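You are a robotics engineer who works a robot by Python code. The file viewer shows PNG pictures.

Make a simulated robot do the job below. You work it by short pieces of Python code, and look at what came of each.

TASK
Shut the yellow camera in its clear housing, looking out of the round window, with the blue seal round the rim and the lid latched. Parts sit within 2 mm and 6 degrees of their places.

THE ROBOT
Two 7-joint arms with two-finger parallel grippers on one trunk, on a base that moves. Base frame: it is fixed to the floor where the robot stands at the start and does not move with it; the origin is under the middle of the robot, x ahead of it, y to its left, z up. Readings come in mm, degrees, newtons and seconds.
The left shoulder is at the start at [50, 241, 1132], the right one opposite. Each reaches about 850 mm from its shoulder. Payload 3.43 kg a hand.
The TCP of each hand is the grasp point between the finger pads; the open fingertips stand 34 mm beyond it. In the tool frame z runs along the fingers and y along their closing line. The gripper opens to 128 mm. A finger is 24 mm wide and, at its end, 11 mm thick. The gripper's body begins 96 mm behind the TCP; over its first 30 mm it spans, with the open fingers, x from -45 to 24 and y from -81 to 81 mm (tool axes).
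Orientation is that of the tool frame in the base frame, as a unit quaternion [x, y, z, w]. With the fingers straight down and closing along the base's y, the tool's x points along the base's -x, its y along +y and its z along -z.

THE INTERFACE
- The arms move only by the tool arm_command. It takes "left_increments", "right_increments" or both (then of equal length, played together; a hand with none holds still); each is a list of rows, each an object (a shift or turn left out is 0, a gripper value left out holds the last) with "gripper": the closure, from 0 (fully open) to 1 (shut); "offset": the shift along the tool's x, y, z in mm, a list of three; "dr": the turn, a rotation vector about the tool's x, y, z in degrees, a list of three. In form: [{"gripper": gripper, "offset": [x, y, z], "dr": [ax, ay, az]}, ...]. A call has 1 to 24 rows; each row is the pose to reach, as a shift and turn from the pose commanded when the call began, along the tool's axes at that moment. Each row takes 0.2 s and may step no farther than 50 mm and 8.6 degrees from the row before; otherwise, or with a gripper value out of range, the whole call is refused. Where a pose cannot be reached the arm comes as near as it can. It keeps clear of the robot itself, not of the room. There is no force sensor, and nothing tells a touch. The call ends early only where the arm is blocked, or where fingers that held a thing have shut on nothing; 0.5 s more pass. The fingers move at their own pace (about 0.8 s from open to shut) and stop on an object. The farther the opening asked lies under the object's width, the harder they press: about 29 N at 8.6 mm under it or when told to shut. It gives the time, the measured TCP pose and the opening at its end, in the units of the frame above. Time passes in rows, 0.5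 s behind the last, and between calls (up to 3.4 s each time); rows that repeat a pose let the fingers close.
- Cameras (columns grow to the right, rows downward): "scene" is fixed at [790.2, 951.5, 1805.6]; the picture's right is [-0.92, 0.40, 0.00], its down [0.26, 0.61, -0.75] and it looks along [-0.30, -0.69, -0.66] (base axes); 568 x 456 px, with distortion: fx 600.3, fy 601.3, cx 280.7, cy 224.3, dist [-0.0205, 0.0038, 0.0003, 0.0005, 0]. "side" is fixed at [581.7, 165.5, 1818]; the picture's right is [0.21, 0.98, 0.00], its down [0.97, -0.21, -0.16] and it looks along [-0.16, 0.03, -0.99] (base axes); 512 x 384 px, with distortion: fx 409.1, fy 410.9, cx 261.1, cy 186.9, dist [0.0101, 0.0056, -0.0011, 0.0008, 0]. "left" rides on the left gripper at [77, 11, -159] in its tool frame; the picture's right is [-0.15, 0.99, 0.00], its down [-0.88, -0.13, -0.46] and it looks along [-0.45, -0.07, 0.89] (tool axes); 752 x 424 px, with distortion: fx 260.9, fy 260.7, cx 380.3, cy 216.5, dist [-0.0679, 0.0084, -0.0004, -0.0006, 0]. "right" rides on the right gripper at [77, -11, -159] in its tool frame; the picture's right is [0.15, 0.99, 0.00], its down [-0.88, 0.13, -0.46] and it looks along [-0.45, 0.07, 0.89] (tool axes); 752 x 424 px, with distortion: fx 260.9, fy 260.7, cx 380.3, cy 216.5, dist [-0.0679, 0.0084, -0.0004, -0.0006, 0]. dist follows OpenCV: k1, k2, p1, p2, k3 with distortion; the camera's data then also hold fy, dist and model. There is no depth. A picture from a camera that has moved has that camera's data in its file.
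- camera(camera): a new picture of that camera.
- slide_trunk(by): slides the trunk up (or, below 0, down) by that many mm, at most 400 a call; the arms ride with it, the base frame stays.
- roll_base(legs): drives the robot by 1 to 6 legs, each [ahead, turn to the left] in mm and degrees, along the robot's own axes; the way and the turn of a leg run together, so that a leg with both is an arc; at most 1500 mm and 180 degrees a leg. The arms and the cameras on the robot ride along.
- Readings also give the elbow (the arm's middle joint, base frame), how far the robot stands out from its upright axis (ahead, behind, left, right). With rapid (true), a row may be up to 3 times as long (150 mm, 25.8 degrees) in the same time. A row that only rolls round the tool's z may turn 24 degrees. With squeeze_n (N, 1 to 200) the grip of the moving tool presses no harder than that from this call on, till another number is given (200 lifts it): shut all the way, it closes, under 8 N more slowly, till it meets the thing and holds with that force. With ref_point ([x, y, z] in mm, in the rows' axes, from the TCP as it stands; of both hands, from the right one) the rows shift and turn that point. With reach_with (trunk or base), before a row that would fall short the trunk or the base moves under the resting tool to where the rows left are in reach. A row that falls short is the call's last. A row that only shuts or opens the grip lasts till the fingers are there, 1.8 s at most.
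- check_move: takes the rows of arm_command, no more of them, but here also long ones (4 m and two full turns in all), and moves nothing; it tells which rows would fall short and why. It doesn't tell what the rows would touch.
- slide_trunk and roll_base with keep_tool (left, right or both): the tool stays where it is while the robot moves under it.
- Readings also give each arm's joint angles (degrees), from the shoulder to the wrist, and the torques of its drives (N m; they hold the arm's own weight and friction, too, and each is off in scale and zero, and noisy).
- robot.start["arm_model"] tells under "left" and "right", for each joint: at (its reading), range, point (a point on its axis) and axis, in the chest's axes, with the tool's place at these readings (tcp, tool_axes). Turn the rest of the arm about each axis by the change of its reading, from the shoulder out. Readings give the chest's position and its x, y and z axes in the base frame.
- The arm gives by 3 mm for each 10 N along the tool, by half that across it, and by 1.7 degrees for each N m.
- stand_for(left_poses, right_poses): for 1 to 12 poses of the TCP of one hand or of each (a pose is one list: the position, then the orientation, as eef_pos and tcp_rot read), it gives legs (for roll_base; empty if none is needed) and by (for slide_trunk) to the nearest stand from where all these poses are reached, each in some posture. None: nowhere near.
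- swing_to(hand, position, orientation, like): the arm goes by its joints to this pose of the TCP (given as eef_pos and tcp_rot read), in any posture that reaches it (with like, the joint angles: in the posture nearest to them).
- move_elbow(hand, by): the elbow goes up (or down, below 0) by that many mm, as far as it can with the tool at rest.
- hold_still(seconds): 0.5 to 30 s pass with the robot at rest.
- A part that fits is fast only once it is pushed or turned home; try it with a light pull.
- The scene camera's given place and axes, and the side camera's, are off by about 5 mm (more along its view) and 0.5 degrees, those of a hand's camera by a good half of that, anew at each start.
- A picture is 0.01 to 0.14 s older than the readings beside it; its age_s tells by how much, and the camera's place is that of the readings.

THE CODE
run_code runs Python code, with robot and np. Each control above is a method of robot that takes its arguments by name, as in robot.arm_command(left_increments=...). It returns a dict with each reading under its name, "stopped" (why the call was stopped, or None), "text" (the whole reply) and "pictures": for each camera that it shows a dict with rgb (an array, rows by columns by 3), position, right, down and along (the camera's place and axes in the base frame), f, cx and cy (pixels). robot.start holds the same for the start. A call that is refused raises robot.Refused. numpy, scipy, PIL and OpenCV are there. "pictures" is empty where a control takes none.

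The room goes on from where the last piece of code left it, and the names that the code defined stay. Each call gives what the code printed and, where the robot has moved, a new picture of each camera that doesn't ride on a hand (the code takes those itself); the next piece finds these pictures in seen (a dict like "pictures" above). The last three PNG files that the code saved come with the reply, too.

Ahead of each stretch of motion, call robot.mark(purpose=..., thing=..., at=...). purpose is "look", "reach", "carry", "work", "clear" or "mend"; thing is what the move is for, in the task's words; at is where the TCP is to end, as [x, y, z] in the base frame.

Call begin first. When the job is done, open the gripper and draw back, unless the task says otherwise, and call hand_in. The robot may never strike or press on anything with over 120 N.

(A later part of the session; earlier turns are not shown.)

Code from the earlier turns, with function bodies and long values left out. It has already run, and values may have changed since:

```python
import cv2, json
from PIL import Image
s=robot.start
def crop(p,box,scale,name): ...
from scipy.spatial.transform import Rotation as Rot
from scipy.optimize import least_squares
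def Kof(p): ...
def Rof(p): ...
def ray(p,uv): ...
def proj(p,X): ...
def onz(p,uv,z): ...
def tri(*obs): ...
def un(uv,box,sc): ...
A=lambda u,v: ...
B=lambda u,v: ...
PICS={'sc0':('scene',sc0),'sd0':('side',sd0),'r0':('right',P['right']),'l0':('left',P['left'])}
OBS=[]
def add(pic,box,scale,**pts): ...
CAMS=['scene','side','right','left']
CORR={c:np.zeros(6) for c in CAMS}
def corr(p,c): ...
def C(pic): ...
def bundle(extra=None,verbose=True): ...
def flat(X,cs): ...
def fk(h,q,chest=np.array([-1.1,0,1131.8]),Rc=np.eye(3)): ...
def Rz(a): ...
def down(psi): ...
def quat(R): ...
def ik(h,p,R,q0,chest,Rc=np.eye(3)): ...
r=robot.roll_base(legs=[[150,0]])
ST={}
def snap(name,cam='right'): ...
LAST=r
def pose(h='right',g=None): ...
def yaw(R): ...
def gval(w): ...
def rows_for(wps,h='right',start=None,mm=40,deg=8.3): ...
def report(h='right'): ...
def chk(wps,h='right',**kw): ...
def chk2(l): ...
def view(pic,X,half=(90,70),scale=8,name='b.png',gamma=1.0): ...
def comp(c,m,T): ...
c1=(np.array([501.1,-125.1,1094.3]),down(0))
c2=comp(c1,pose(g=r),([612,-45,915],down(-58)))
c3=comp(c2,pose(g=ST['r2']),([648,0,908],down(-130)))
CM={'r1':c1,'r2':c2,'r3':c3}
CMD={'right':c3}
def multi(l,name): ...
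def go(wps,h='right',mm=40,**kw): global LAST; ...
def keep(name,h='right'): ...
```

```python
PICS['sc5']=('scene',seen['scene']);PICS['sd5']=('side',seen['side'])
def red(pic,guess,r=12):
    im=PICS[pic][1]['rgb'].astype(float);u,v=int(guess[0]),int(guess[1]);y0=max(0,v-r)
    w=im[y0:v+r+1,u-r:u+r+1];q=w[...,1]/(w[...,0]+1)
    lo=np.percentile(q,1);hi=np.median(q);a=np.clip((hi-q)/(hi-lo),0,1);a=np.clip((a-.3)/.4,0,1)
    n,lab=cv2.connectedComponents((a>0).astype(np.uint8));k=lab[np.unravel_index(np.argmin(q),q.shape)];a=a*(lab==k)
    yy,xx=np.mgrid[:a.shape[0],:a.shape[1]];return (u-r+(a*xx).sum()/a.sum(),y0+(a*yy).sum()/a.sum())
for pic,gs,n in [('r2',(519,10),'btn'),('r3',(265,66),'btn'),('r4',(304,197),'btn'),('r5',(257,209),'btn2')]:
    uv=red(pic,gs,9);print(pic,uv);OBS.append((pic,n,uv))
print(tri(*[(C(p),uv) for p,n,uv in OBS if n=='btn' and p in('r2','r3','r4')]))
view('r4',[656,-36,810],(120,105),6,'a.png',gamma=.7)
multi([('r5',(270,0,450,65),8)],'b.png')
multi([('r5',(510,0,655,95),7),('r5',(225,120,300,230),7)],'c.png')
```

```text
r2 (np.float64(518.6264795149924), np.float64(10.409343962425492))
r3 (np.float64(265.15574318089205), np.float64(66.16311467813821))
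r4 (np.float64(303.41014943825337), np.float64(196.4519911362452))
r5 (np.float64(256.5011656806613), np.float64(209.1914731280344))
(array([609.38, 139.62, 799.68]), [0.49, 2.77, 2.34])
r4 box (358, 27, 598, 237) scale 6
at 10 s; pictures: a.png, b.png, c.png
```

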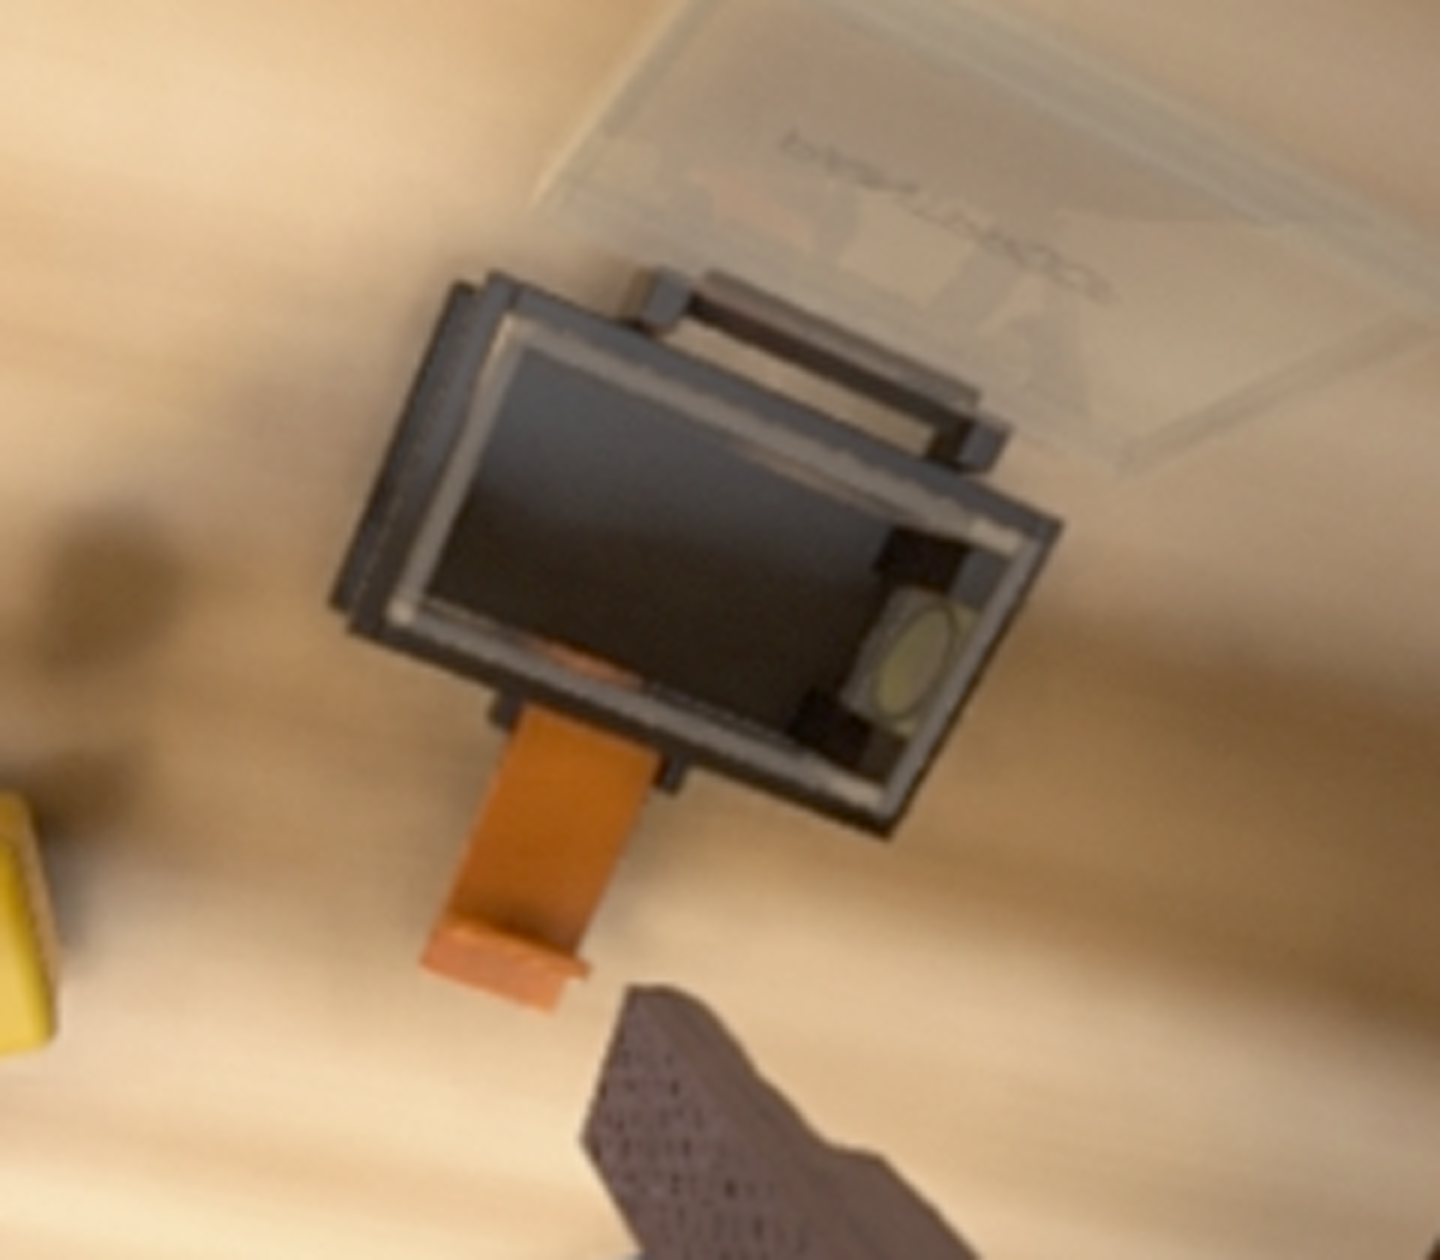

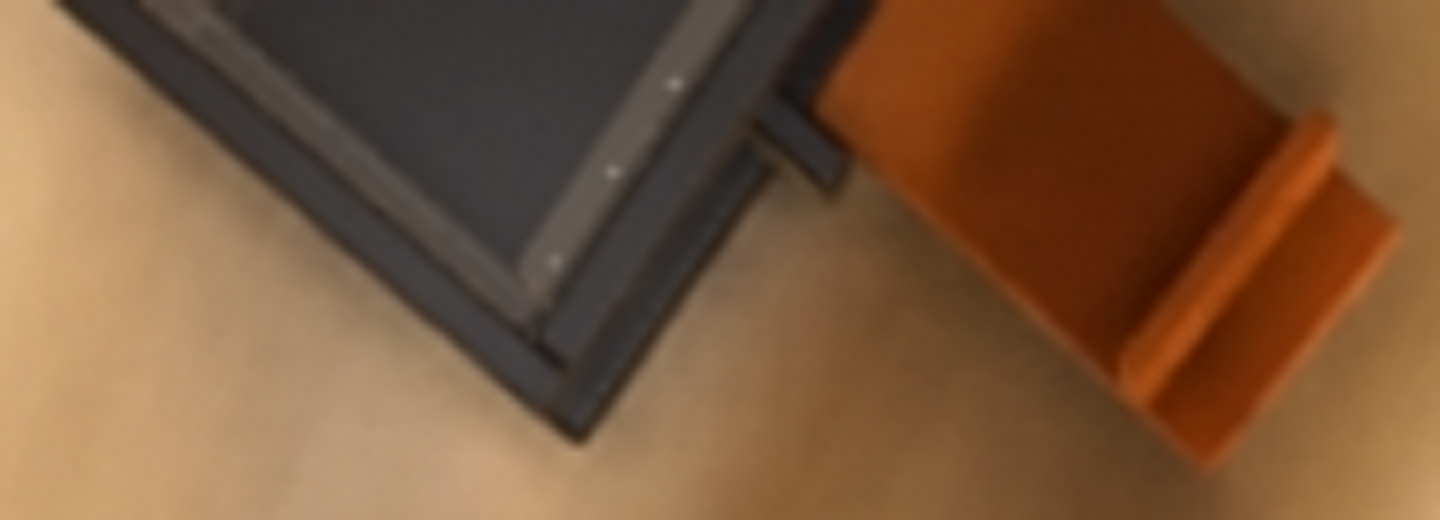

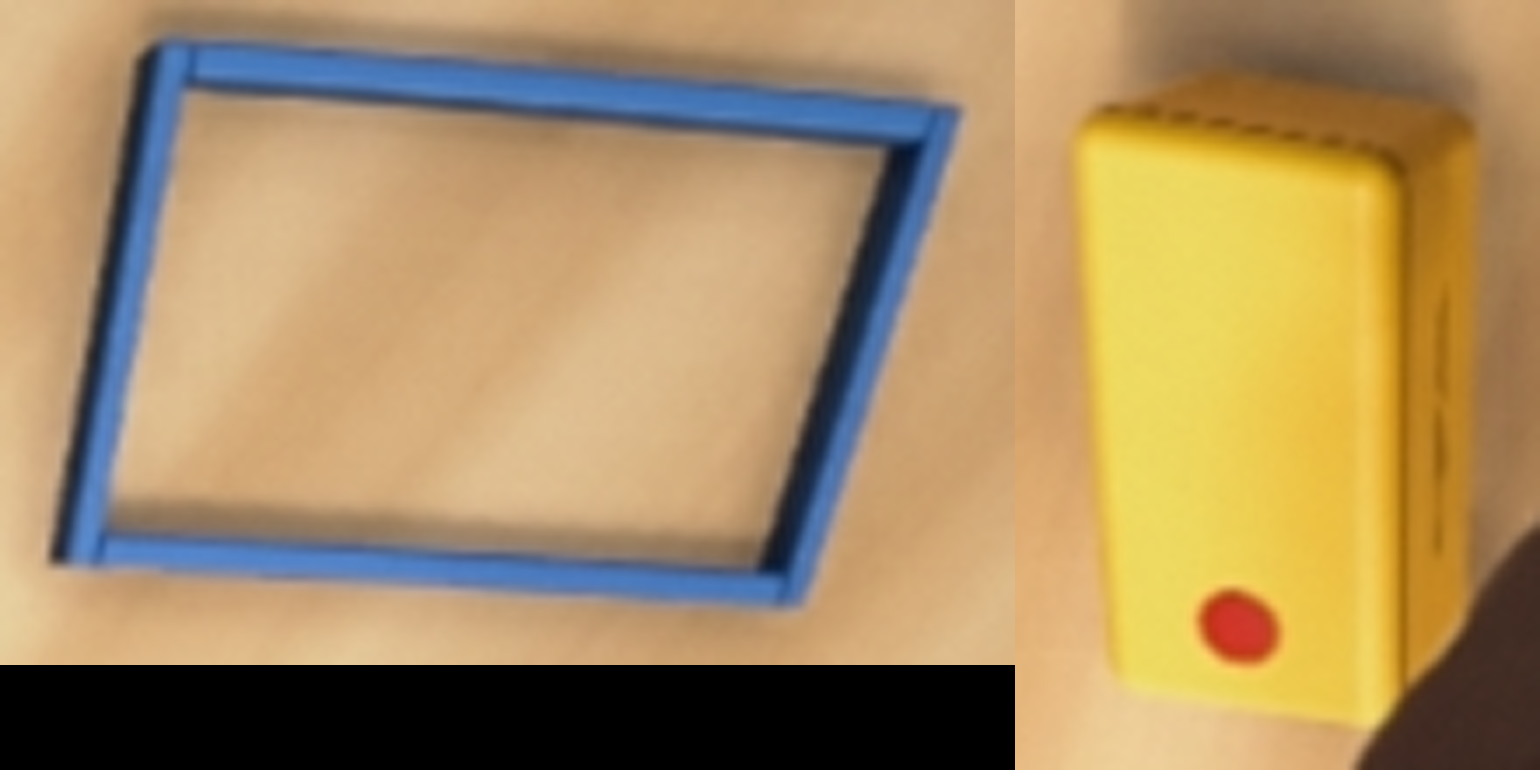

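```python
OBS=[o for o in OBS if not(o[1] in('h1','h2','h3','h4','lat1','lat2','c1','c2','c3','c4'))]
add('r2',(220,0),7,S2=(168,48),S3=(817,407),S4=(668,753),S1=(62,432))
add('r3',(240,205),7,S3=(330,86),S4=(549,266),S2=(40,379))
add('r5',(510,0),7,S4=(163,42),S1=(963,107),S2=(803,607),S3=(70,566))
add('r1',(360,90),6,S1=(360,62),S2=(547,50),S3=(532,385),S4=(358,397),s1=(367,67),s2=(537,58),s3=(524,377),s4=(365,387),h1=(155,798),h3=(478,835),h4=(377,942),b2=(247,650),b3=(461,798),lat1=(432,617),lat2=(488,660))
add('r2',(333,103),7,h2=(252,543),h3=(851,308),h4=(938,615),h1=(383,820),b2=(260,490),b3=(808,270),lat1=(343,148),lat2=(503,72),hk1=(377,216),hk2=(532,153),m2=(300,575),m1=(395,787),m3=(838,372),m4=(905,608))
add('r3',(322,127),8,h3=(463,172),h4=(886,143),h1=(882,818),h2=(514,842),b3=(466,131),b4=(851,102),lat2=(130,443),lat1=(154,617),hk2=(198,460),hk1=(226,632),m3=(511,226),m4=(846,198),m1=(846,800),m2=(551,815))
add('r4',(358,27),6,h4=(493,271),h1=(1066,521),h2=(888,841),h3=(351,631),b4=(455,281),b3=(329,604),lat2=(419,966),lat1=(551,1013),hk2=(455,928),hk1=(588,970),m4=(516,332),m1=(1030,540),m2=(885,803),m3=(403,610))
add('r5',(270,0),8,h3=(555,408),b3=(580,446),lat2=(1212,470),lat1=(1404,232),hk2=(1135,370),hk1=(1325,120),m3=(537,297))
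add('r1',(0,0),2,t1=(769,24),t2=(1309,390),t3=(579,472));add('r2',(0,0),2,t1=(207,105))
add('sc0',(128,230),10,h1=(354,282),h2=(568,290),h4=(272,570),hk1=(700,408),lat1=(745,428),lat2=(736,508))
OBS.append(('sc5','btn2',red('sc5',(170,335),3)));OBS.append(('sd5','btn2',red('sd5',(264,309),3)))
PN={}
def C(pic): return corr(PICS[pic][1],CORR[PICS[pic][0]]+PN.get(pic,0))
SIG={'scene':[4,4,7,.45,.45,.45],'side':[4,4,7,.45,.45,.45],'right':[2.5,2.5,4,.3,.3,.3],'left':[2.5,2.5,4,.3,.3,.3]}
PSIG=np.array([.5,.5,.5,.08,.08,.08])
def bundle(extra=None):
    names=sorted({n for _,n,_ in OBS if sum(1 for o in OBS if o[1]==n)>1})
    X0=[tri(*[(C(p),uv) for p,m,uv in OBS if m==n])[0] for n in names]
    byp={p:[(names.index(n),uv) for q,n,uv in OBS if q==p and n in names] for p in PICS}
    hp=[p for p in PICS if PICS[p][0]=='right'];k=24+6*len(hp)
    def res(x):
        for i,c in enumerate(CAMS): CORR[c]=x[6*i:6*i+6]
        for i,p in enumerate(hp): PN[p]=x[24+6*i:30+6*i]
        X=x[k:].reshape(-1,3); r=[]
        for p,l in byp.items():
            if l: r.append(((proj(C(p),X[[i for i,_ in l]])-np.array([u for _,u in l]))/0.35).ravel())
        for c in CAMS: r.append(CORR[c]/SIG[c])
        for p in hp: r.append(PN[p]/PSIG)
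        if extra: r.append(np.array(extra(dict(zip(names,X)))))
        return np.concatenate(r)
    o=least_squares(res,np.r_[np.concatenate([CORR[c] for c in CAMS]),np.zeros(k-24),np.ravel(X0)],loss='soft_l1',f_scale=2);res(o.x)
    X=dict(zip(names,o.x[k:].reshape(-1,3)));print(CORR);print(PN)
    for n in names: print(n,X[n],[(p,round(float(np.linalg.norm(proj(C(p),X[n])[0]-uv)),1)) for p,m,uv in OBS if m==n])
    return X
def flat(X):
    r=[(X['t1'][2]-X['t2'][2])/.7,(X['t1'][2]-X['t3'][2])/.7,(X['btn'][2]-X['btn2'][2])/.2]+[(X[k][2]-X['t1'][2]-2)/1 for k in('s1','s2','s3','s4')]
    for g_ in 'Shm': r+=[(X[g_+'1'][2]-X[g_+k][2])/.3 for k in '234']
    return r
X=bundle(flat)
```

```text
{'scene': array([-1.41,  0.83,  4.55, -0.22, -0.61,  0.48]), 'side': array([-0.83,  0.24,  1.86,  0.08,  0.05, -0.14]), 'right': array([ 2.27,  1.02,  5.63,  0.28,  0.08, -0.17]), 'left': array([-0.35,  7.49, -0.55,  0.48,  0.33,  0.18])}
{'r0': array([-0.28, -0.02, -0.02,  0.01, -0.05, -0.1 ]), 'r1': array([ 0.04,  0.02, -0.55, -0.02, -0.02,  0.02]), 'r2': array([ 0.2 , -0.49,  0.44,  0.01,  0.01,  0.1 ]), 'r3': array([ 0.16, -0.23,  0.33,  0.03,  0.  , -0.01]), 'r4': array([ 0.24,  0.1 ,  0.69, -0.02,  0.  , -0.  ]), 'r5': array([-0.28,  0.74, -1.  ,  0.02,  0.06, -0.02])}
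S1 [436.64 -66.56 784.65] [('r2', 0.3), ('r5', 0.2), ('r1', 0.2)]
S2 [425.84 -16.88 784.55] [('r2', 0.3), ('r3', 0.3), ('r5', 0.1), ('r1', 0.3)]
S3 [516.72   2.79 784.76] [('r2', 0.4), ('r3', 0.5), ('r5', 0.3), ('r1', 0.2)]
S4 [527.33 -46.89 784.67] [('r2', 0.3), ('r3', 0.4), ('r5', 0.2), ('r1', 0.7)]
b2 [614.82 -65.14 782.51] [('r1', 0.0), ('r2', 0.0)]
b3 [657.65  17.7  780.66] [('r1', 0.2), ('r2', 0.4), ('r3', 0.1), ('r4', 0.2), ('r5', 0.4)]
b4 [702.93  -4.89 782.84] [('r3', 0.1), ('r4', 0.1)]
btn [612.76 129.34 815.81] [('sc0', 0.5), ('sd0', 0.3), ('r0', 0.4), ('r2', 0.1), ('r3', 0.1), ('r4', 0.2)]
btn2 [706.1  146.61 815.82] [('r5', 0.1), ('sc5', 0.1), ('sd5', 0.2)]
h1 [661.08 -88.89 807.22] [('r1', 0.7), ('r2', 0.5), ('r3', 0.3), ('r4', 0.4), ('sc0', 0.2)]
h2 [614.97 -65.71 807.24] [('r2', 0.1), ('r3', 0.2), ('r4', 0.1), ('sc0', 0.3)]
h3 [657.22  17.48 807.18] [('r1', 0.2), ('r2', 0.4), ('r3', 0.6), ('r4', 0.2), ('r5', 0.8)]
h4 [702.97  -5.51 807.22] [('r1', 0.1), ('r2', 0.2), ('r3', 0.2), ('r4', 0.1), ('sc0', 0.6)]
hk1 [598.23 -17.86 805.74] [('r2', 0.7), ('r3', 0.6), ('r4', 0.0), ('r5', 0.3), ('sc0', 0.3)]
hk2 [608.72   3.55 805.96] [('r2', 0.4), ('r3', 0.3), ('r4', 0.4), ('r5', 0.4)]
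lat1 [588.54 -13.32 799.3 ] [('r1', 0.1), ('r2', 0.8), ('r3', 0.2), ('r4', 0.1), ('r5', 0.3), ('sc0', 0.4)]
lat2 [599.43   8.45 797.53] [('r1', 0.6), ('r2', 0.2), ('r3', 0.2), ('r4', 0.3), ('r5', 0.1), ('sc0', 0.4)]
lid1 [ 689.14 -103.22  862.6 ] [('sc0', 0.3), ('sd0', 0.3)]
lid2 [732.24 -20.38 862.33] [('sc0', 0.1), ('sd0', 0.1)]
m1 [658.64 -81.85 811.17] [('r2', 1.2), ('r3', 0.2), ('r4', 1.1)]
m2 [622.59 -63.1  811.2 ] [('r2', 0.7), ('r3', 0.3), ('r4', 0.2)]
m3 [659.79  10.01 811.22] [('r2', 1.5), ('r3', 0.2), ('r4', 0.3), ('r5', 1.4)]
m4 [695.52  -7.6  811.28] [('r2', 0.3), ('r3', 0.4), ('r4', 0.6)]
rod1 [566.42 262.55 782.27] [('sc0', 0.5), ('sd0', 0.4), ('l0', 0.3)]
rod1b [637.84 239.15 784.12] [('sc0', 0.1), ('sd0', 0.1)]
rod2 [582.68 309.84 782.92] [('sc0', 0.3), ('sd0', 0.2), ('l0', 0.3)]
rod2b [653.31 286.37 783.45] [('sc0', 0.1), ('sd0', 0.1)]
s1 [438.17 -64.16 781.64] [('sc0', 0.4), ('sd0', 0.3), ('r0', 0.0), ('l0', 0.2), ('r1', 0.1)]
s2 [428.08 -18.24 782.01] [('sc0', 0.3), ('sd0', 0.2), ('r0', 0.2), ('l0', 0.1), ('r1', 0.1)]
s3 [514.89   0.79 781.66] [('sc0', 0.3), ('sd0', 0.2), ('r0', 0.1), ('l0', 0.1), ('r1', 0.2)]
s4 [525.19 -45.09 781.39] [('sc0', 0.2), ('sd0', 0.3), ('r0', 0.2), ('l0', 0.1), ('r1', 0.4)]
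t1 [ 323.2  -143.    779.03] [('l0', 0.4), ('r0', 0.0), ('sc0', 0.9), ('sd0', 0.2), ('r1', 0.4), ('r2', 0.1)]
t2 [526.76 461.88 778.75] [('l0', 0.1), ('r0', 0.9), ('sc0', 0.5), ('sd0', 0.4), ('r1', 0.3)]
t3 [ 742.16 -282.04  779.07] [('l0', 0.8), ('sc0', 0.4), ('sd0', 0.1), ('r1', 2.3)]
at 10 s; pictures: none, as the robot has not moved
```

```python
multi([('r4',(270,155,310,215),16),('r4',(445,180,485,240),16)],'a.png')
multi([('r5',(310,160,350,220),16),('r5',(405,175,445,235),16)],'b.png')
# nominal camera in tool frame
Ts=[(pose(g=g_)[1].T@(p_['position']-pose(g=g_)[0]),pose(g=g_)[1].T@Rof(p_)) for g_,p_ in [(ST[k],PICS[k][1]) for k in('r0','r1','r2','r3','r4','r5')]]
print(np.array([t[0] for t in Ts]))
tc=np.mean([t[0] for t in Ts],0);Rc_=Rot.from_matrix([t[1] for t in Ts]).mean().as_matrix();print(tc,Rc_.T)
TC=dict(PICS['r5'][1]);TC['position']=tc;TC['right'],TC['down'],TC['along']=Rc_.T
for cc in (np.zeros(6),CORR['right']):
  for w,bx in((128,[(270,155),(445,180)]),(62.2,[(310,160),(405,175)])):
    for sg,b,off in zip((-1,1),bx,(0,640)):
        print(w,sg,((proj(corr(TC,cc),[[12,sg*w/2,34],[-12,sg*w/2,34]])-b+.5)*16-.5+[off,0]).round().tolist())
```

```text
[[  76.3   -11.18 -158.72]
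 [  77.02  -11.63 -159.02]
 [  75.94  -12.05 -159.95]
 [  76.8   -12.05 -159.69]
 [  76.94  -11.15 -160.  ]
 [  77.43  -11.5  -159.05]]
[  76.74  -11.59 -159.41] [[ 0.15  0.99  0.  ]
 [-0.88  0.13 -0.46]
 [-0.45  0.07  0.89]]
128 -1 [[494.0, 200.0], [488.0, 659.0]]
128 1 [[927.0, 169.0], [797.0, 593.0]]
62.2 -1 [[538.0, 214.0], [498.0, 666.0]]
62.2 1 [[924.0, 154.0], [823.0, 589.0]]
128 -1 [[406.0, 172.0], [402.0, 646.0]]
128 1 [[912.0, 160.0], [778.0, 597.0]]
62.2 -1 [[469.0, 191.0], [430.0, 657.0]]
62.2 1 [[891.0, 141.0], [788.0, 589.0]]
at 10 s; pictures: a.png, b.png
```

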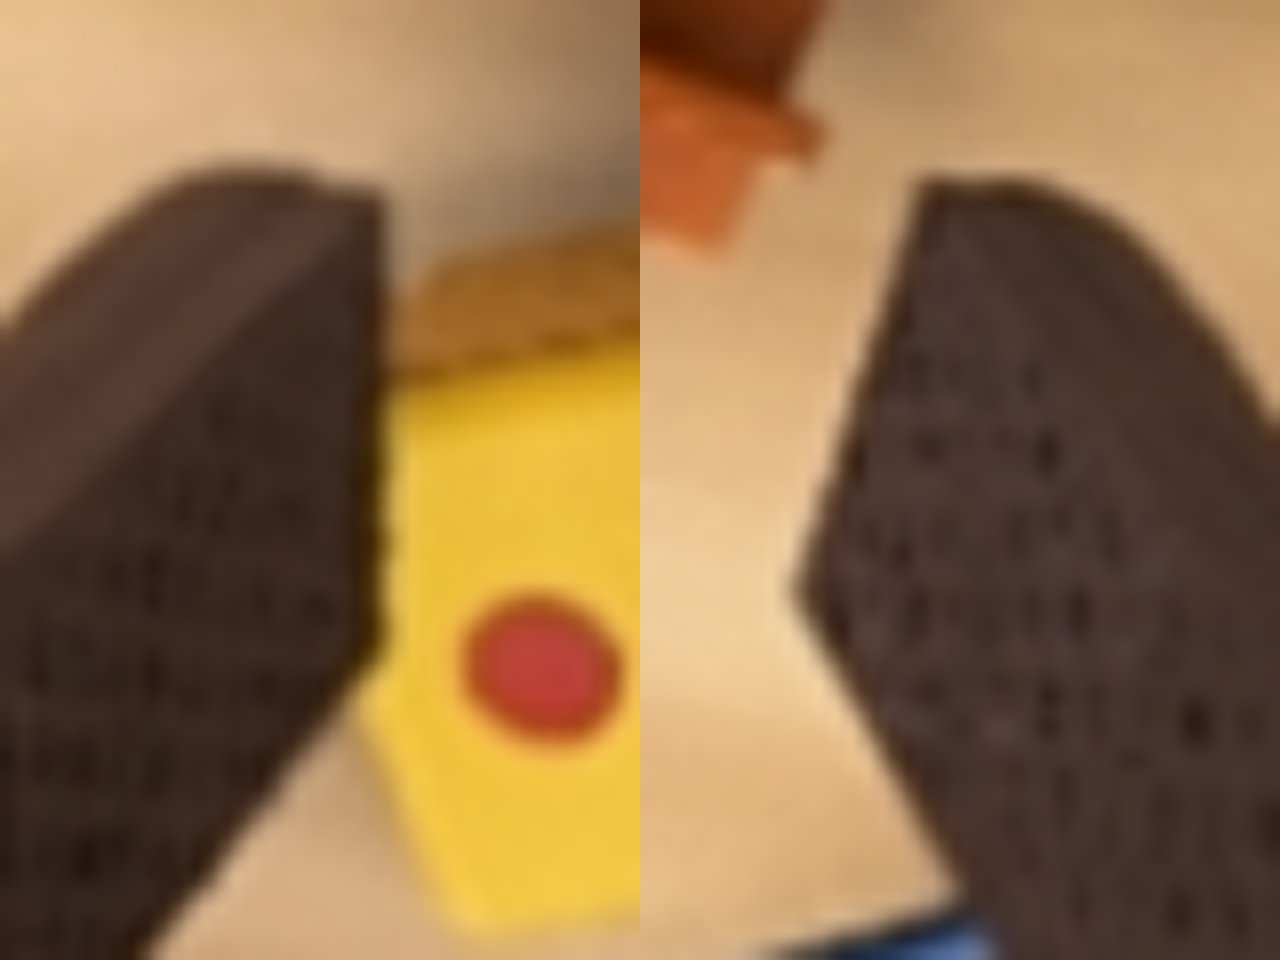

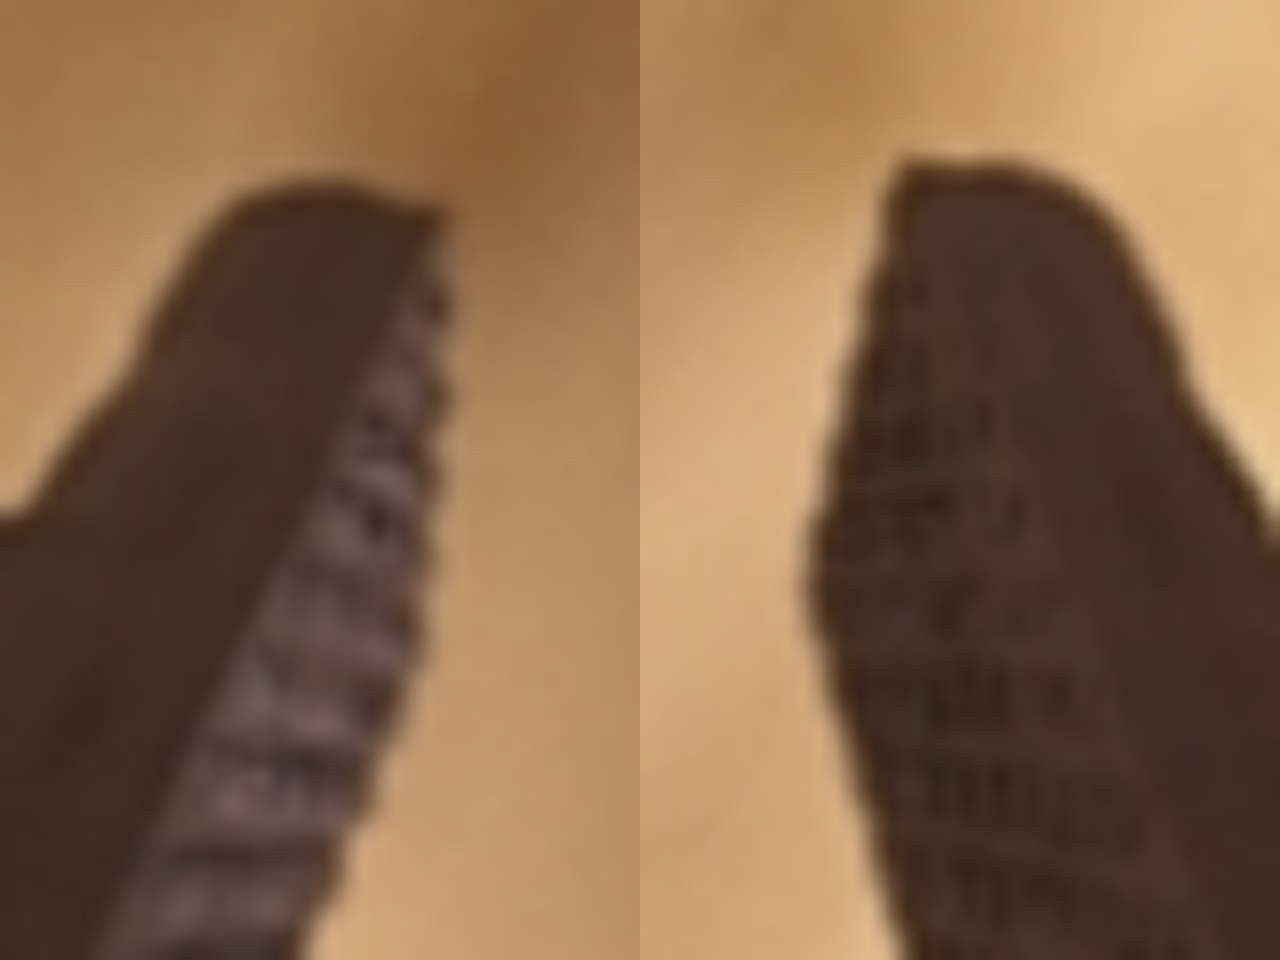

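```python
FT=[(128,-1,1,un((387,193),(270,155),16)),(128,-1,-1,un((385,655),(270,155),16)),(128,1,1,un((917-640,177),(445,180),16)),(128,1,-1,un((790-640,595),(445,180),16)),
(62.1,-1,1,un((450,208),(310,160),16)),(62.1,-1,-1,un((420,660),(310,160),16)),(62.1,1,1,un((895-640,155),(405,175),16)),(62.1,1,-1,un((803-640,590),(405,175),16))]
def ftres(c):
    cam=corr(TC,c);uv=np.array([f[3] for f in FT])
    F=lambda a,b:(proj(cam,[[sx*(12+a),sy*(w/2+b),34] for w,sy,sx,_ in FT])-uv).ravel()
    r0=F(0,0);J=np.c_[F(1,0)-r0,F(0,1)-r0];ab=-np.linalg.lstsq(J,r0,rcond=None)[0];return r0+J@ab,ab
OBS=[o for o in OBS if not(o[0]=='r1' and o[1]=='t3')]
X=bundle(lambda X: flat(X)+list(ftres(CORR['right'])[0]/.25));print(ftres(CORR['right']))
```

```text
{'scene': array([-1.36,  1.44,  2.74, -0.23, -0.59,  0.62]), 'side': array([-0.12, -1.57,  0.85, -0.03,  0.06, -0.02]), 'right': array([2.42, 0.62, 6.18, 0.31, 0.06, 0.03]), 'left': array([ 0.75,  6.87, -0.89,  0.37,  0.34,  0.27])}
{'r0': array([-0.17, -0.  , -0.01,  0.  , -0.02, -0.11]), 'r1': array([-0.12, -0.04, -0.28,  0.  , -0.  ,  0.03]), 'r2': array([-0.01, -0.38,  0.39,  0.  , -0.03,  0.07]), 'r3': array([ 0.08, -0.04,  0.28, -0.  , -0.01, -0.02]), 'r4': array([ 0.1 ,  0.12,  0.66, -0.02, -0.01, -0.01]), 'r5': array([-0.6 ,  0.83, -0.91,  0.01,  0.02, -0.03])}
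S1 [436.26 -66.04 783.92] [('r2', 0.3), ('r5', 0.2), ('r1', 0.2)]
S2 [425.64 -16.3  783.82] [('r2', 0.3), ('r3', 0.4), ('r5', 0.1), ('r1', 0.4)]
S3 [516.63   3.09 784.02] [('r2', 0.4), ('r3', 0.5), ('r5', 0.3), ('r1', 0.2)]
S4 [527.07 -46.65 783.93] [('r2', 0.3), ('r3', 0.4), ('r5', 0.2), ('r1', 0.6)]
b2 [614.52 -65.21 781.65] [('r1', 0.1), ('r2', 0.1)]
b3 [657.68  17.52 779.72] [('r1', 0.2), ('r2', 0.4), ('r3', 0.1), ('r4', 0.2), ('r5', 0.4)]
b4 [702.95  -5.21 782.13] [('r3', 0.1), ('r4', 0.1)]
btn [613.14 129.46 814.94] [('sc0', 0.4), ('sd0', 0.2), ('r0', 0.3), ('r2', 0.1), ('r3', 0.1), ('r4', 0.2)]
btn2 [706.61 146.41 814.94] [('r5', 0.0), ('sc5', 0.1), ('sd5', 0.0)]
h1 [660.78 -89.19 806.39] [('r1', 0.8), ('r2', 0.5), ('r3', 0.3), ('r4', 0.4), ('sc0', 0.2)]
h2 [614.7  -65.82 806.43] [('r2', 0.1), ('r3', 0.2), ('r4', 0.1), ('sc0', 0.4)]
h3 [657.25  17.32 806.34] [('r1', 0.1), ('r2', 0.4), ('r3', 0.6), ('r4', 0.2), ('r5', 0.8)]
h4 [702.98  -5.85 806.38] [('r1', 0.2), ('r2', 0.2), ('r3', 0.2), ('r4', 0.1), ('sc0', 0.5)]
hk1 [598.12 -17.84 804.98] [('r2', 0.7), ('r3', 0.6), ('r4', 0.1), ('r5', 0.3), ('sc0', 0.3)]
hk2 [608.67   3.54 805.12] [('r2', 0.4), ('r3', 0.3), ('r4', 0.4), ('r5', 0.4)]
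lat1 [588.42 -13.28 798.47] [('r1', 0.2), ('r2', 0.8), ('r3', 0.2), ('r4', 0.1), ('r5', 0.3), ('sc0', 0.5)]
lat2 [599.4    8.47 796.72] [('r1', 0.5), ('r2', 0.2), ('r3', 0.2), ('r4', 0.3), ('r5', 0.1), ('sc0', 0.3)]
lid1 [ 689.14 -103.55  862.23] [('sc0', 0.4), ('sd0', 0.3)]
lid2 [732.47 -20.6  862.04] [('sc0', 0.1), ('sd0', 0.1)]
m1 [658.35 -82.12 810.38] [('r2', 1.2), ('r3', 0.2), ('r4', 1.1)]
m2 [622.33 -63.21 810.41] [('r2', 0.6), ('r3', 0.3), ('r4', 0.2)]
m3 [659.8    9.85 810.43] [('r2', 1.5), ('r3', 0.2), ('r4', 0.3), ('r5', 1.5)]
m4 [695.51  -7.91 810.49] [('r2', 0.3), ('r3', 0.4), ('r4', 0.6)]
rod1 [567.07 263.12 781.74] [('sc0', 0.4), ('sd0', 0.4), ('l0', 0.3)]
rod1b [638.53 239.59 783.6 ] [('sc0', 0.1), ('sd0', 0.1)]
rod2 [583.44 310.48 782.44] [('sc0', 0.2), ('sd0', 0.2), ('l0', 0.2)]
rod2b [654.11 286.86 782.96] [('sc0', 0.1), ('sd0', 0.1)]
s1 [437.9  -63.67 781.1 ] [('sc0', 0.4), ('sd0', 0.2), ('r0', 0.0), ('l0', 0.2), ('r1', 0.2)]
s2 [427.92 -17.71 781.46] [('sc0', 0.3), ('sd0', 0.2), ('r0', 0.2), ('l0', 0.1), ('r1', 0.2)]
s3 [514.84   1.05 781.09] [('sc0', 0.3), ('sd0', 0.1), ('r0', 0.1), ('l0', 0.1), ('r1', 0.1)]
s4 [525.03 -44.88 780.82] [('sc0', 0.1), ('sd0', 0.3), ('r0', 0.2), ('l0', 0.1), ('r1', 0.3)]
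t1 [ 322.71 -142.1   778.51] [('l0', 0.4), ('r0', 0.1), ('sc0', 0.8), ('sd0', 0.1), ('r1', 0.3), ('r2', 0.1)]
t2 [527.94 462.8  778.08] [('l0', 0.1), ('r0', 1.1), ('sc0', 0.6), ('sd0', 0.4), ('r1', 0.2)]
t3 [ 742.82 -283.05  778.96] [('l0', 0.6), ('sc0', 0.1), ('sd0', 0.3)]
(array([ 0.02, -0.03,  0.05, -0.28,  0.17, -0.17,  0.07,  0.1 ,  0.18,  0.08, -0.19,  0.03,  0.11,  0.14, -0.32,  0.03]), array([-0.41,  0.51]))
at 10 s; pictures: none, as the robot has not moved
```

```python
hc=np.mean([X['h%d'%i] for i in(1,2,3,4)],0);d=X['h3']+X['h4']-X['h1']-X['h2'];d2=X['h1']+X['h4']-X['h2']-X['h3']
ha=np.degrees(np.arctan2(d[1],d[0]));print(hc,ha,np.degrees(np.arctan2(d2[1],d2[0]))+90,np.linalg.norm(d)/2,np.linalg.norm(d2)/2)
HF=np.array([hc[0],hc[1],ha])
def W(F,v,u,z):   # local: v across (toward hinge), u along (toward rear), z absolute
    a=np.radians(F[2]);v,u,z=np.broadcast_arrays(v,u,z)
    return np.stack([F[0]+u*np.cos(a)+v*np.sin(a),F[1]+u*np.sin(a)-v*np.cos(a),z*1.],-1)
def L(F,P_):
    a=np.radians(F[2]);d=np.array(P_)[...,:2]-F[:2];return np.stack([d@[np.sin(a),-np.cos(a)],d@[np.cos(a),np.sin(a)],np.array(P_)[...,2]],-1)
for k in X:
    if k[0] in 'hmbl' and k[:2]!='bt': print(k,L(HF,X[k]))
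def rect(pic,F,z,vr,ur,s=8,gamma=.7,grid=10):
    vv,uu=np.meshgrid(np.arange(vr[0]*s,vr[1]*s)/s,np.arange(ur[1]*s,ur[0]*s,-1)/s)
    uv=proj(C(pic),W(F,vv,uu,z).reshape(-1,3)).reshape(*vv.shape,2).astype(np.float32)
    im=cv2.remap(PICS[pic][1]['rgb'],uv[...,0],uv[...,1],cv2.INTER_CUBIC);im=(255*(im/255.)**gamma).astype(np.uint8)
    if grid:
        for v in range(int(np.ceil(vr[0]/grid))*grid,vr[1],grid):
            for u in range(int(np.ceil(ur[0]/grid))*grid,ur[1],grid):
                cv2.drawMarker(im,(int((v-vr[0])*s),int((ur[1]-u)*s)),(0,255,0) if (u or v) else (255,0,0),cv2.MARKER_CROSS,7)
        cv2.putText(im,'%s z=%.1f'%(pic,z),(5,18),0,.6,(0,0,255),2)
    return im
def sv(ims,name): Image.fromarray(np.hstack(ims)).save(name)
sv([rect(p,HF,810.5,(-32,32),(-55,55),8) for p in('r2','r3','r4')],'a.png')
for p in('r1','r2','r3','r4','r5','sc0','sd0'): print(p,L(HF,C(p)['position']))
CF=np.array([614.6,108,93.7]);CF2=np.array([708,125,93.7])
sv([rect(p,CF,812,(-24,24),(-48,52),8,1) for p in('r2','r3','r4')]+[rect('r5',CF2,812,(-24,24),(-48,52),8,1)],'b.png')
sv([rect(p,F_,812,(-24,24),(-48,72),8,1) for p,F_ in(('sc0',CF),('sd0',CF),('sc5',CF2),('sd5',CF2))],'c.png')
```

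```text
[658.93 -35.89 806.39] 63.020440453833174 63.1121224090002 93.40552310134575 51.46184518285912
b2 [-26.28 -46.28 781.65]
b3 [-25.34  47.03 779.72]
b4 [ 25.32  47.31 782.13]
h1 [ 25.83 -46.67 806.39]
h2 [-25.83 -46.74 806.43]
h3 [-25.63  46.66 806.34]
h4 [ 25.63  46.75 806.38]
hk1 [-62.38 -11.5  804.98]
hk2 [-62.67  12.33 805.12]
lat1 [-73.09 -11.84 798.47]
lat2 [-73.18  12.53 796.72]
lid1 [ 57.61 -46.59 862.23]
lid2 [ 58.6   46.98 862.04]
m1 [ 20.46 -41.46 810.38]
m2 [-20.22 -40.95 810.41]
m3 [-19.97  41.16 810.43]
m4 [ 19.91  41.53 810.49]
r1 [-161.55 -192.29 1248.21]
r2 [-104.54    1.17 1069.47]
r3 [ -18.38  101.23 1061.6 ]
r4 [  -1.89   89.67 1045.86]
r5 [ -61.88   47.04 1012.27]
sc0 [-329.53  938.47 1802.7 ]
sd0 [-161.79  143.88 1817.41]
at 10 s; pictures: a.png, b.png, c.png
```

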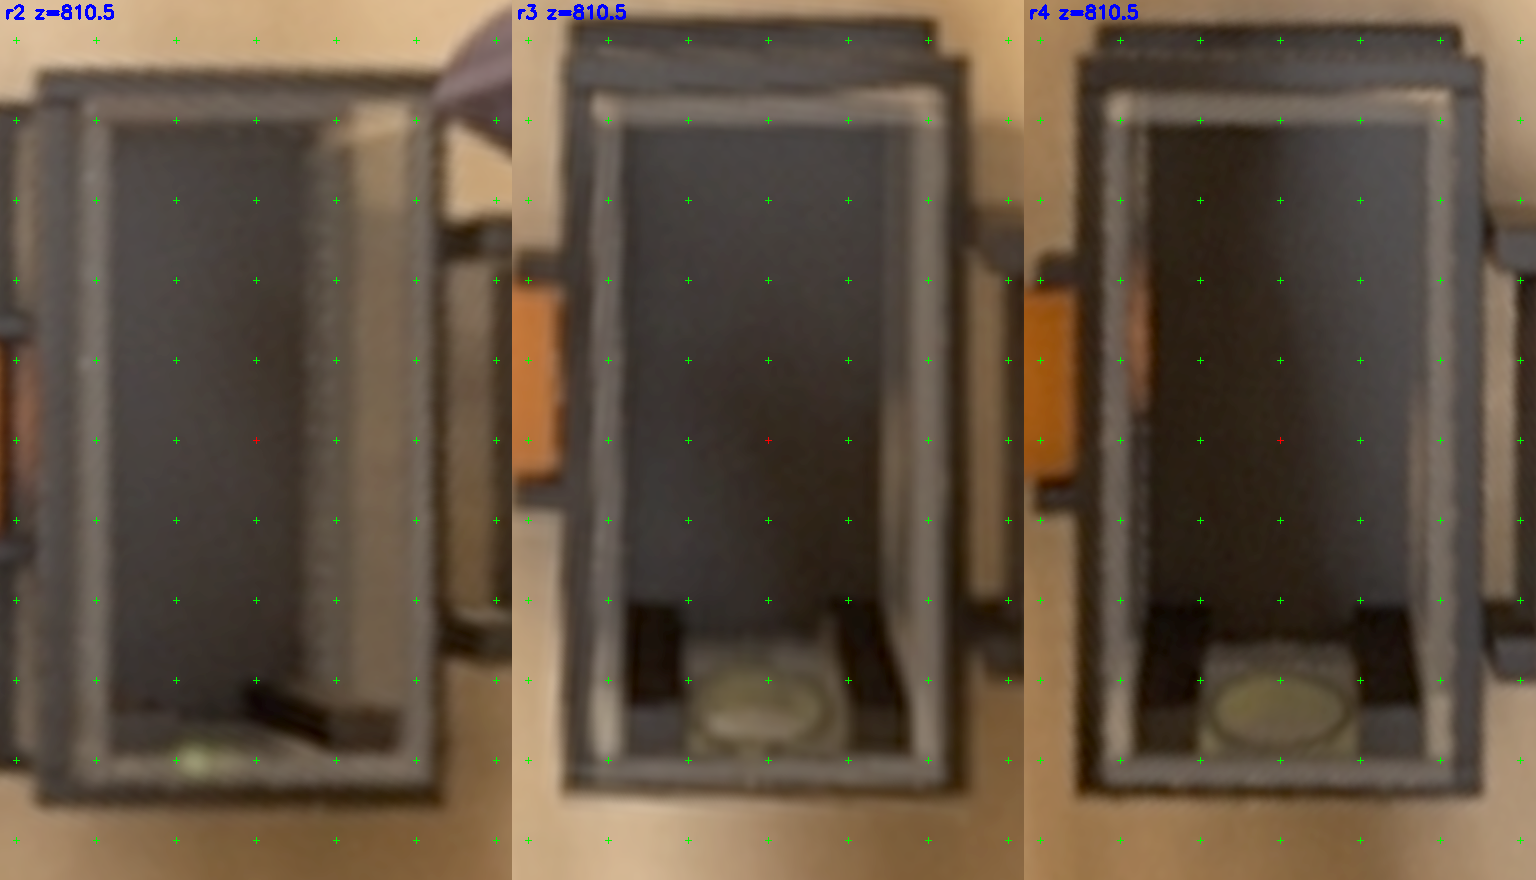

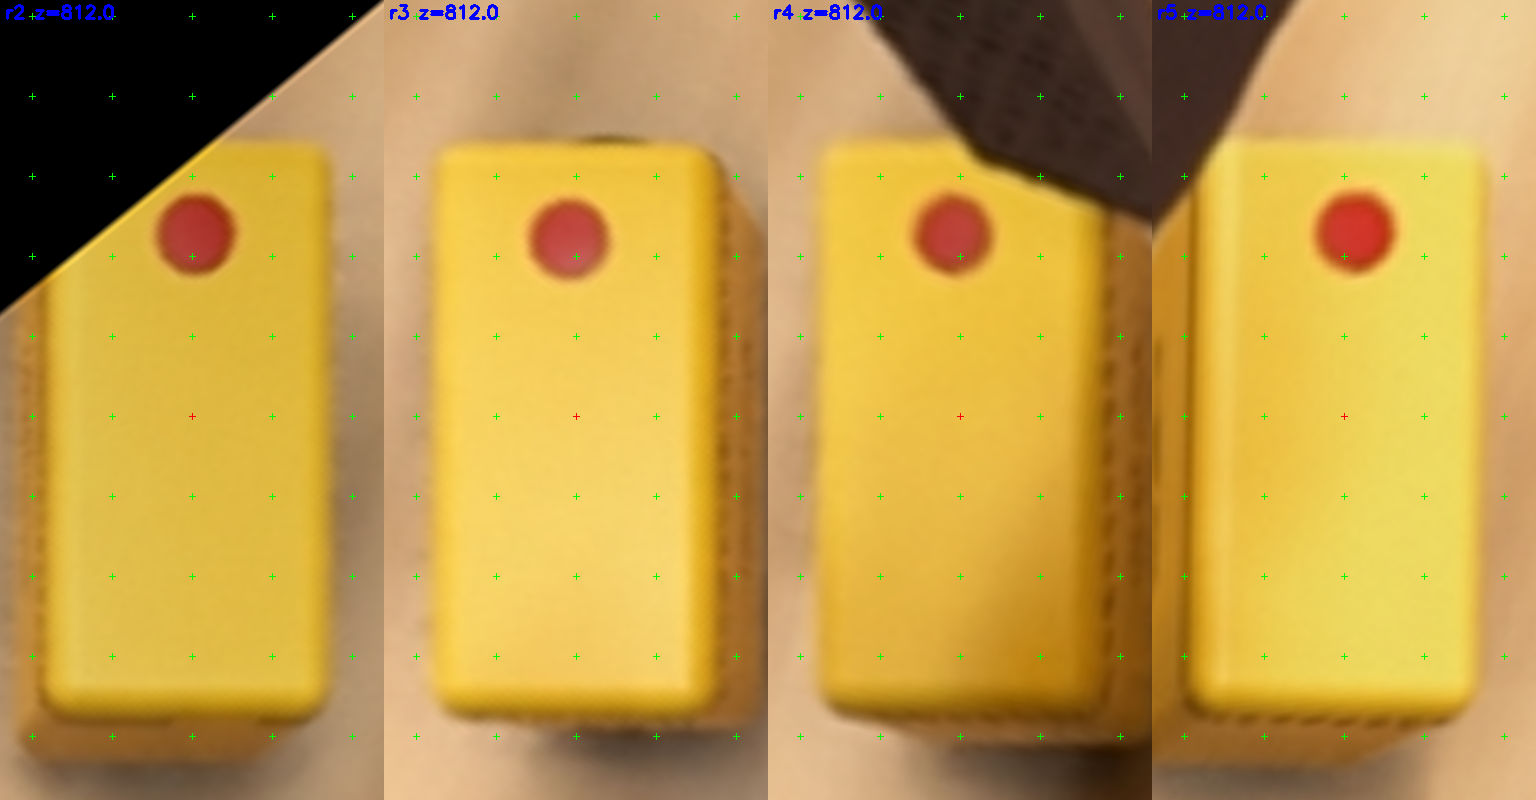

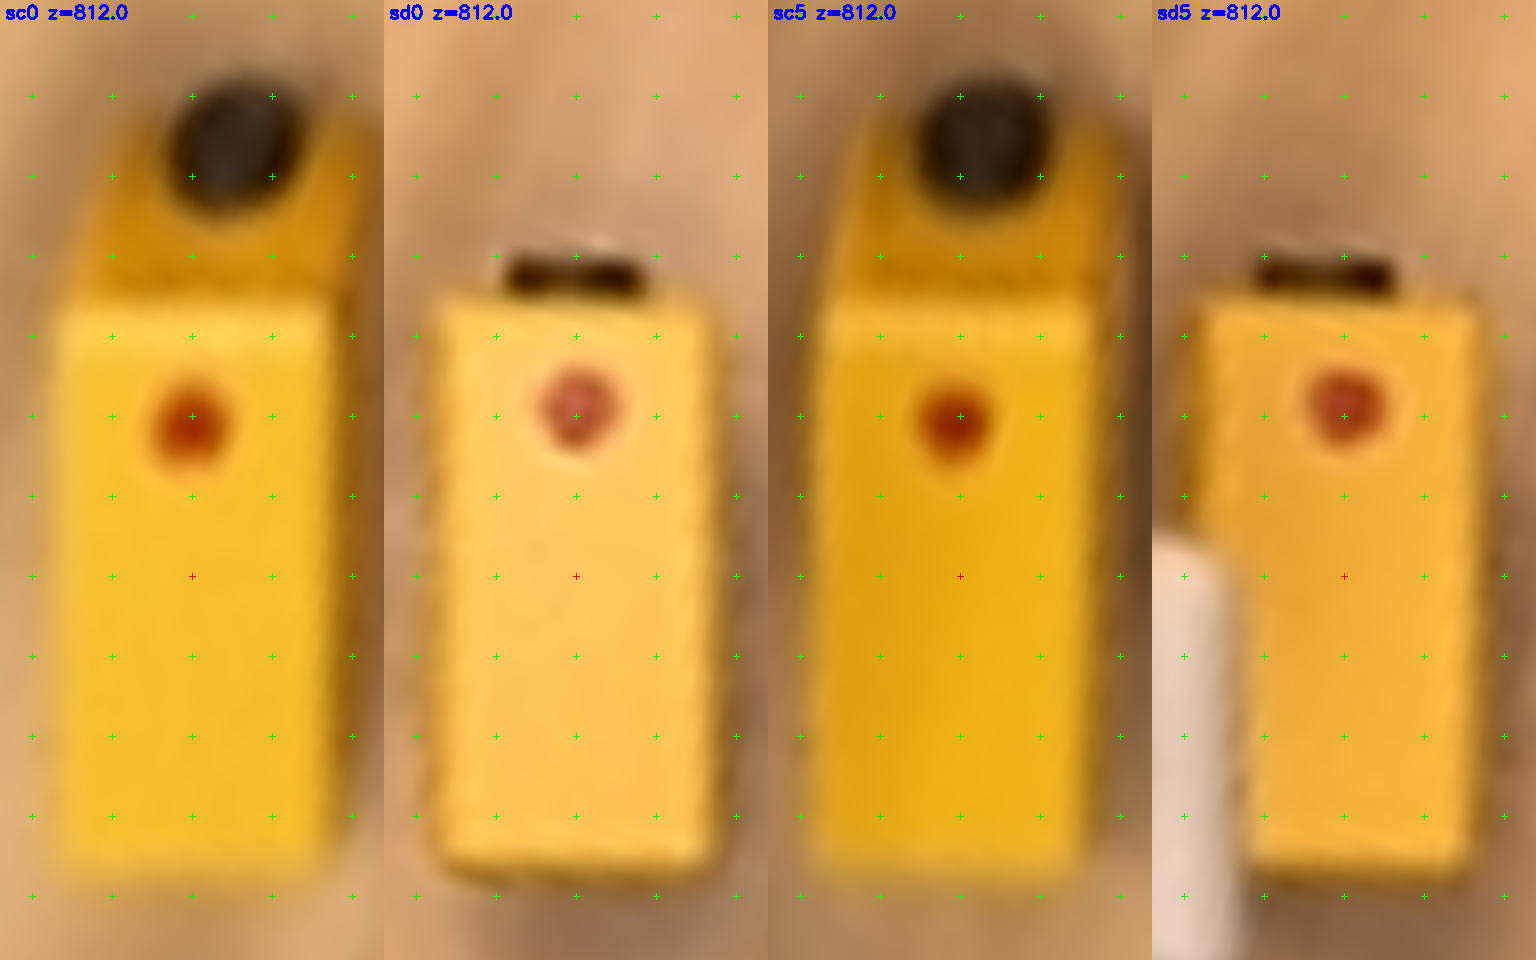

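```python
a_=lambda u,v:(C('sc0'),un((u,v),(270,0),3));b_=lambda u,v:(C('sd0'),un((u,v),(0,0),4))
print('knee',tri(a_(256,908),b_(672,555)))
print('screw',tri(a_(383,600),b_(735,281)),tri(a_(444,631),b_(812,228)))
print('thigh tag',tri(a_(370,765),b_(613,372)))
print(robot.stand_for(right_poses=[[708,123,838]+quat(down(93.4)),[708,123,890]+quat(down(93.4)),[660,-33,846]+quat(down(-117)),[476,-32,815]+quat(down(-78)),[735,-75,880]+quat(down(-27))])['text'])
chk([([708,123,858],down(93.4)),([708,123,838],down(93.4))])
crop(seen['scene'],(250,150,500,456),4,'a.png')
```

```text
knee (array([121.79, -74.64, 409.03]), [2.48, 2.48])
screw (array([138.34,  78.18, 930.72]), [0.07, 0.07]) (array([115.6 , 127.39, 930.03]), [0.2, 0.2])
thigh tag (array([ 17.42, -65.42, 577.17]), [0.21, 0.21])
legs: [[0.0, -90.0], [-150.0, 0.0], [0.0, 105.0]]
by: 0.0
right hand would fall short: row 2, 3, 4 (row 2: the arm would meet the robot's body; short by 11.0 mm and 0.0 degrees; no clear posture reaches the last pose from here; it does with the base 100.0 mm ahead and 0.0 to the left; it does with the tool turned by [11.0, -10.0, 0.0] degrees about the base axes; with reach_with the robot looks for a place from which the rows are in reach)
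at 10 s; pictures: scene, side, a.png
```

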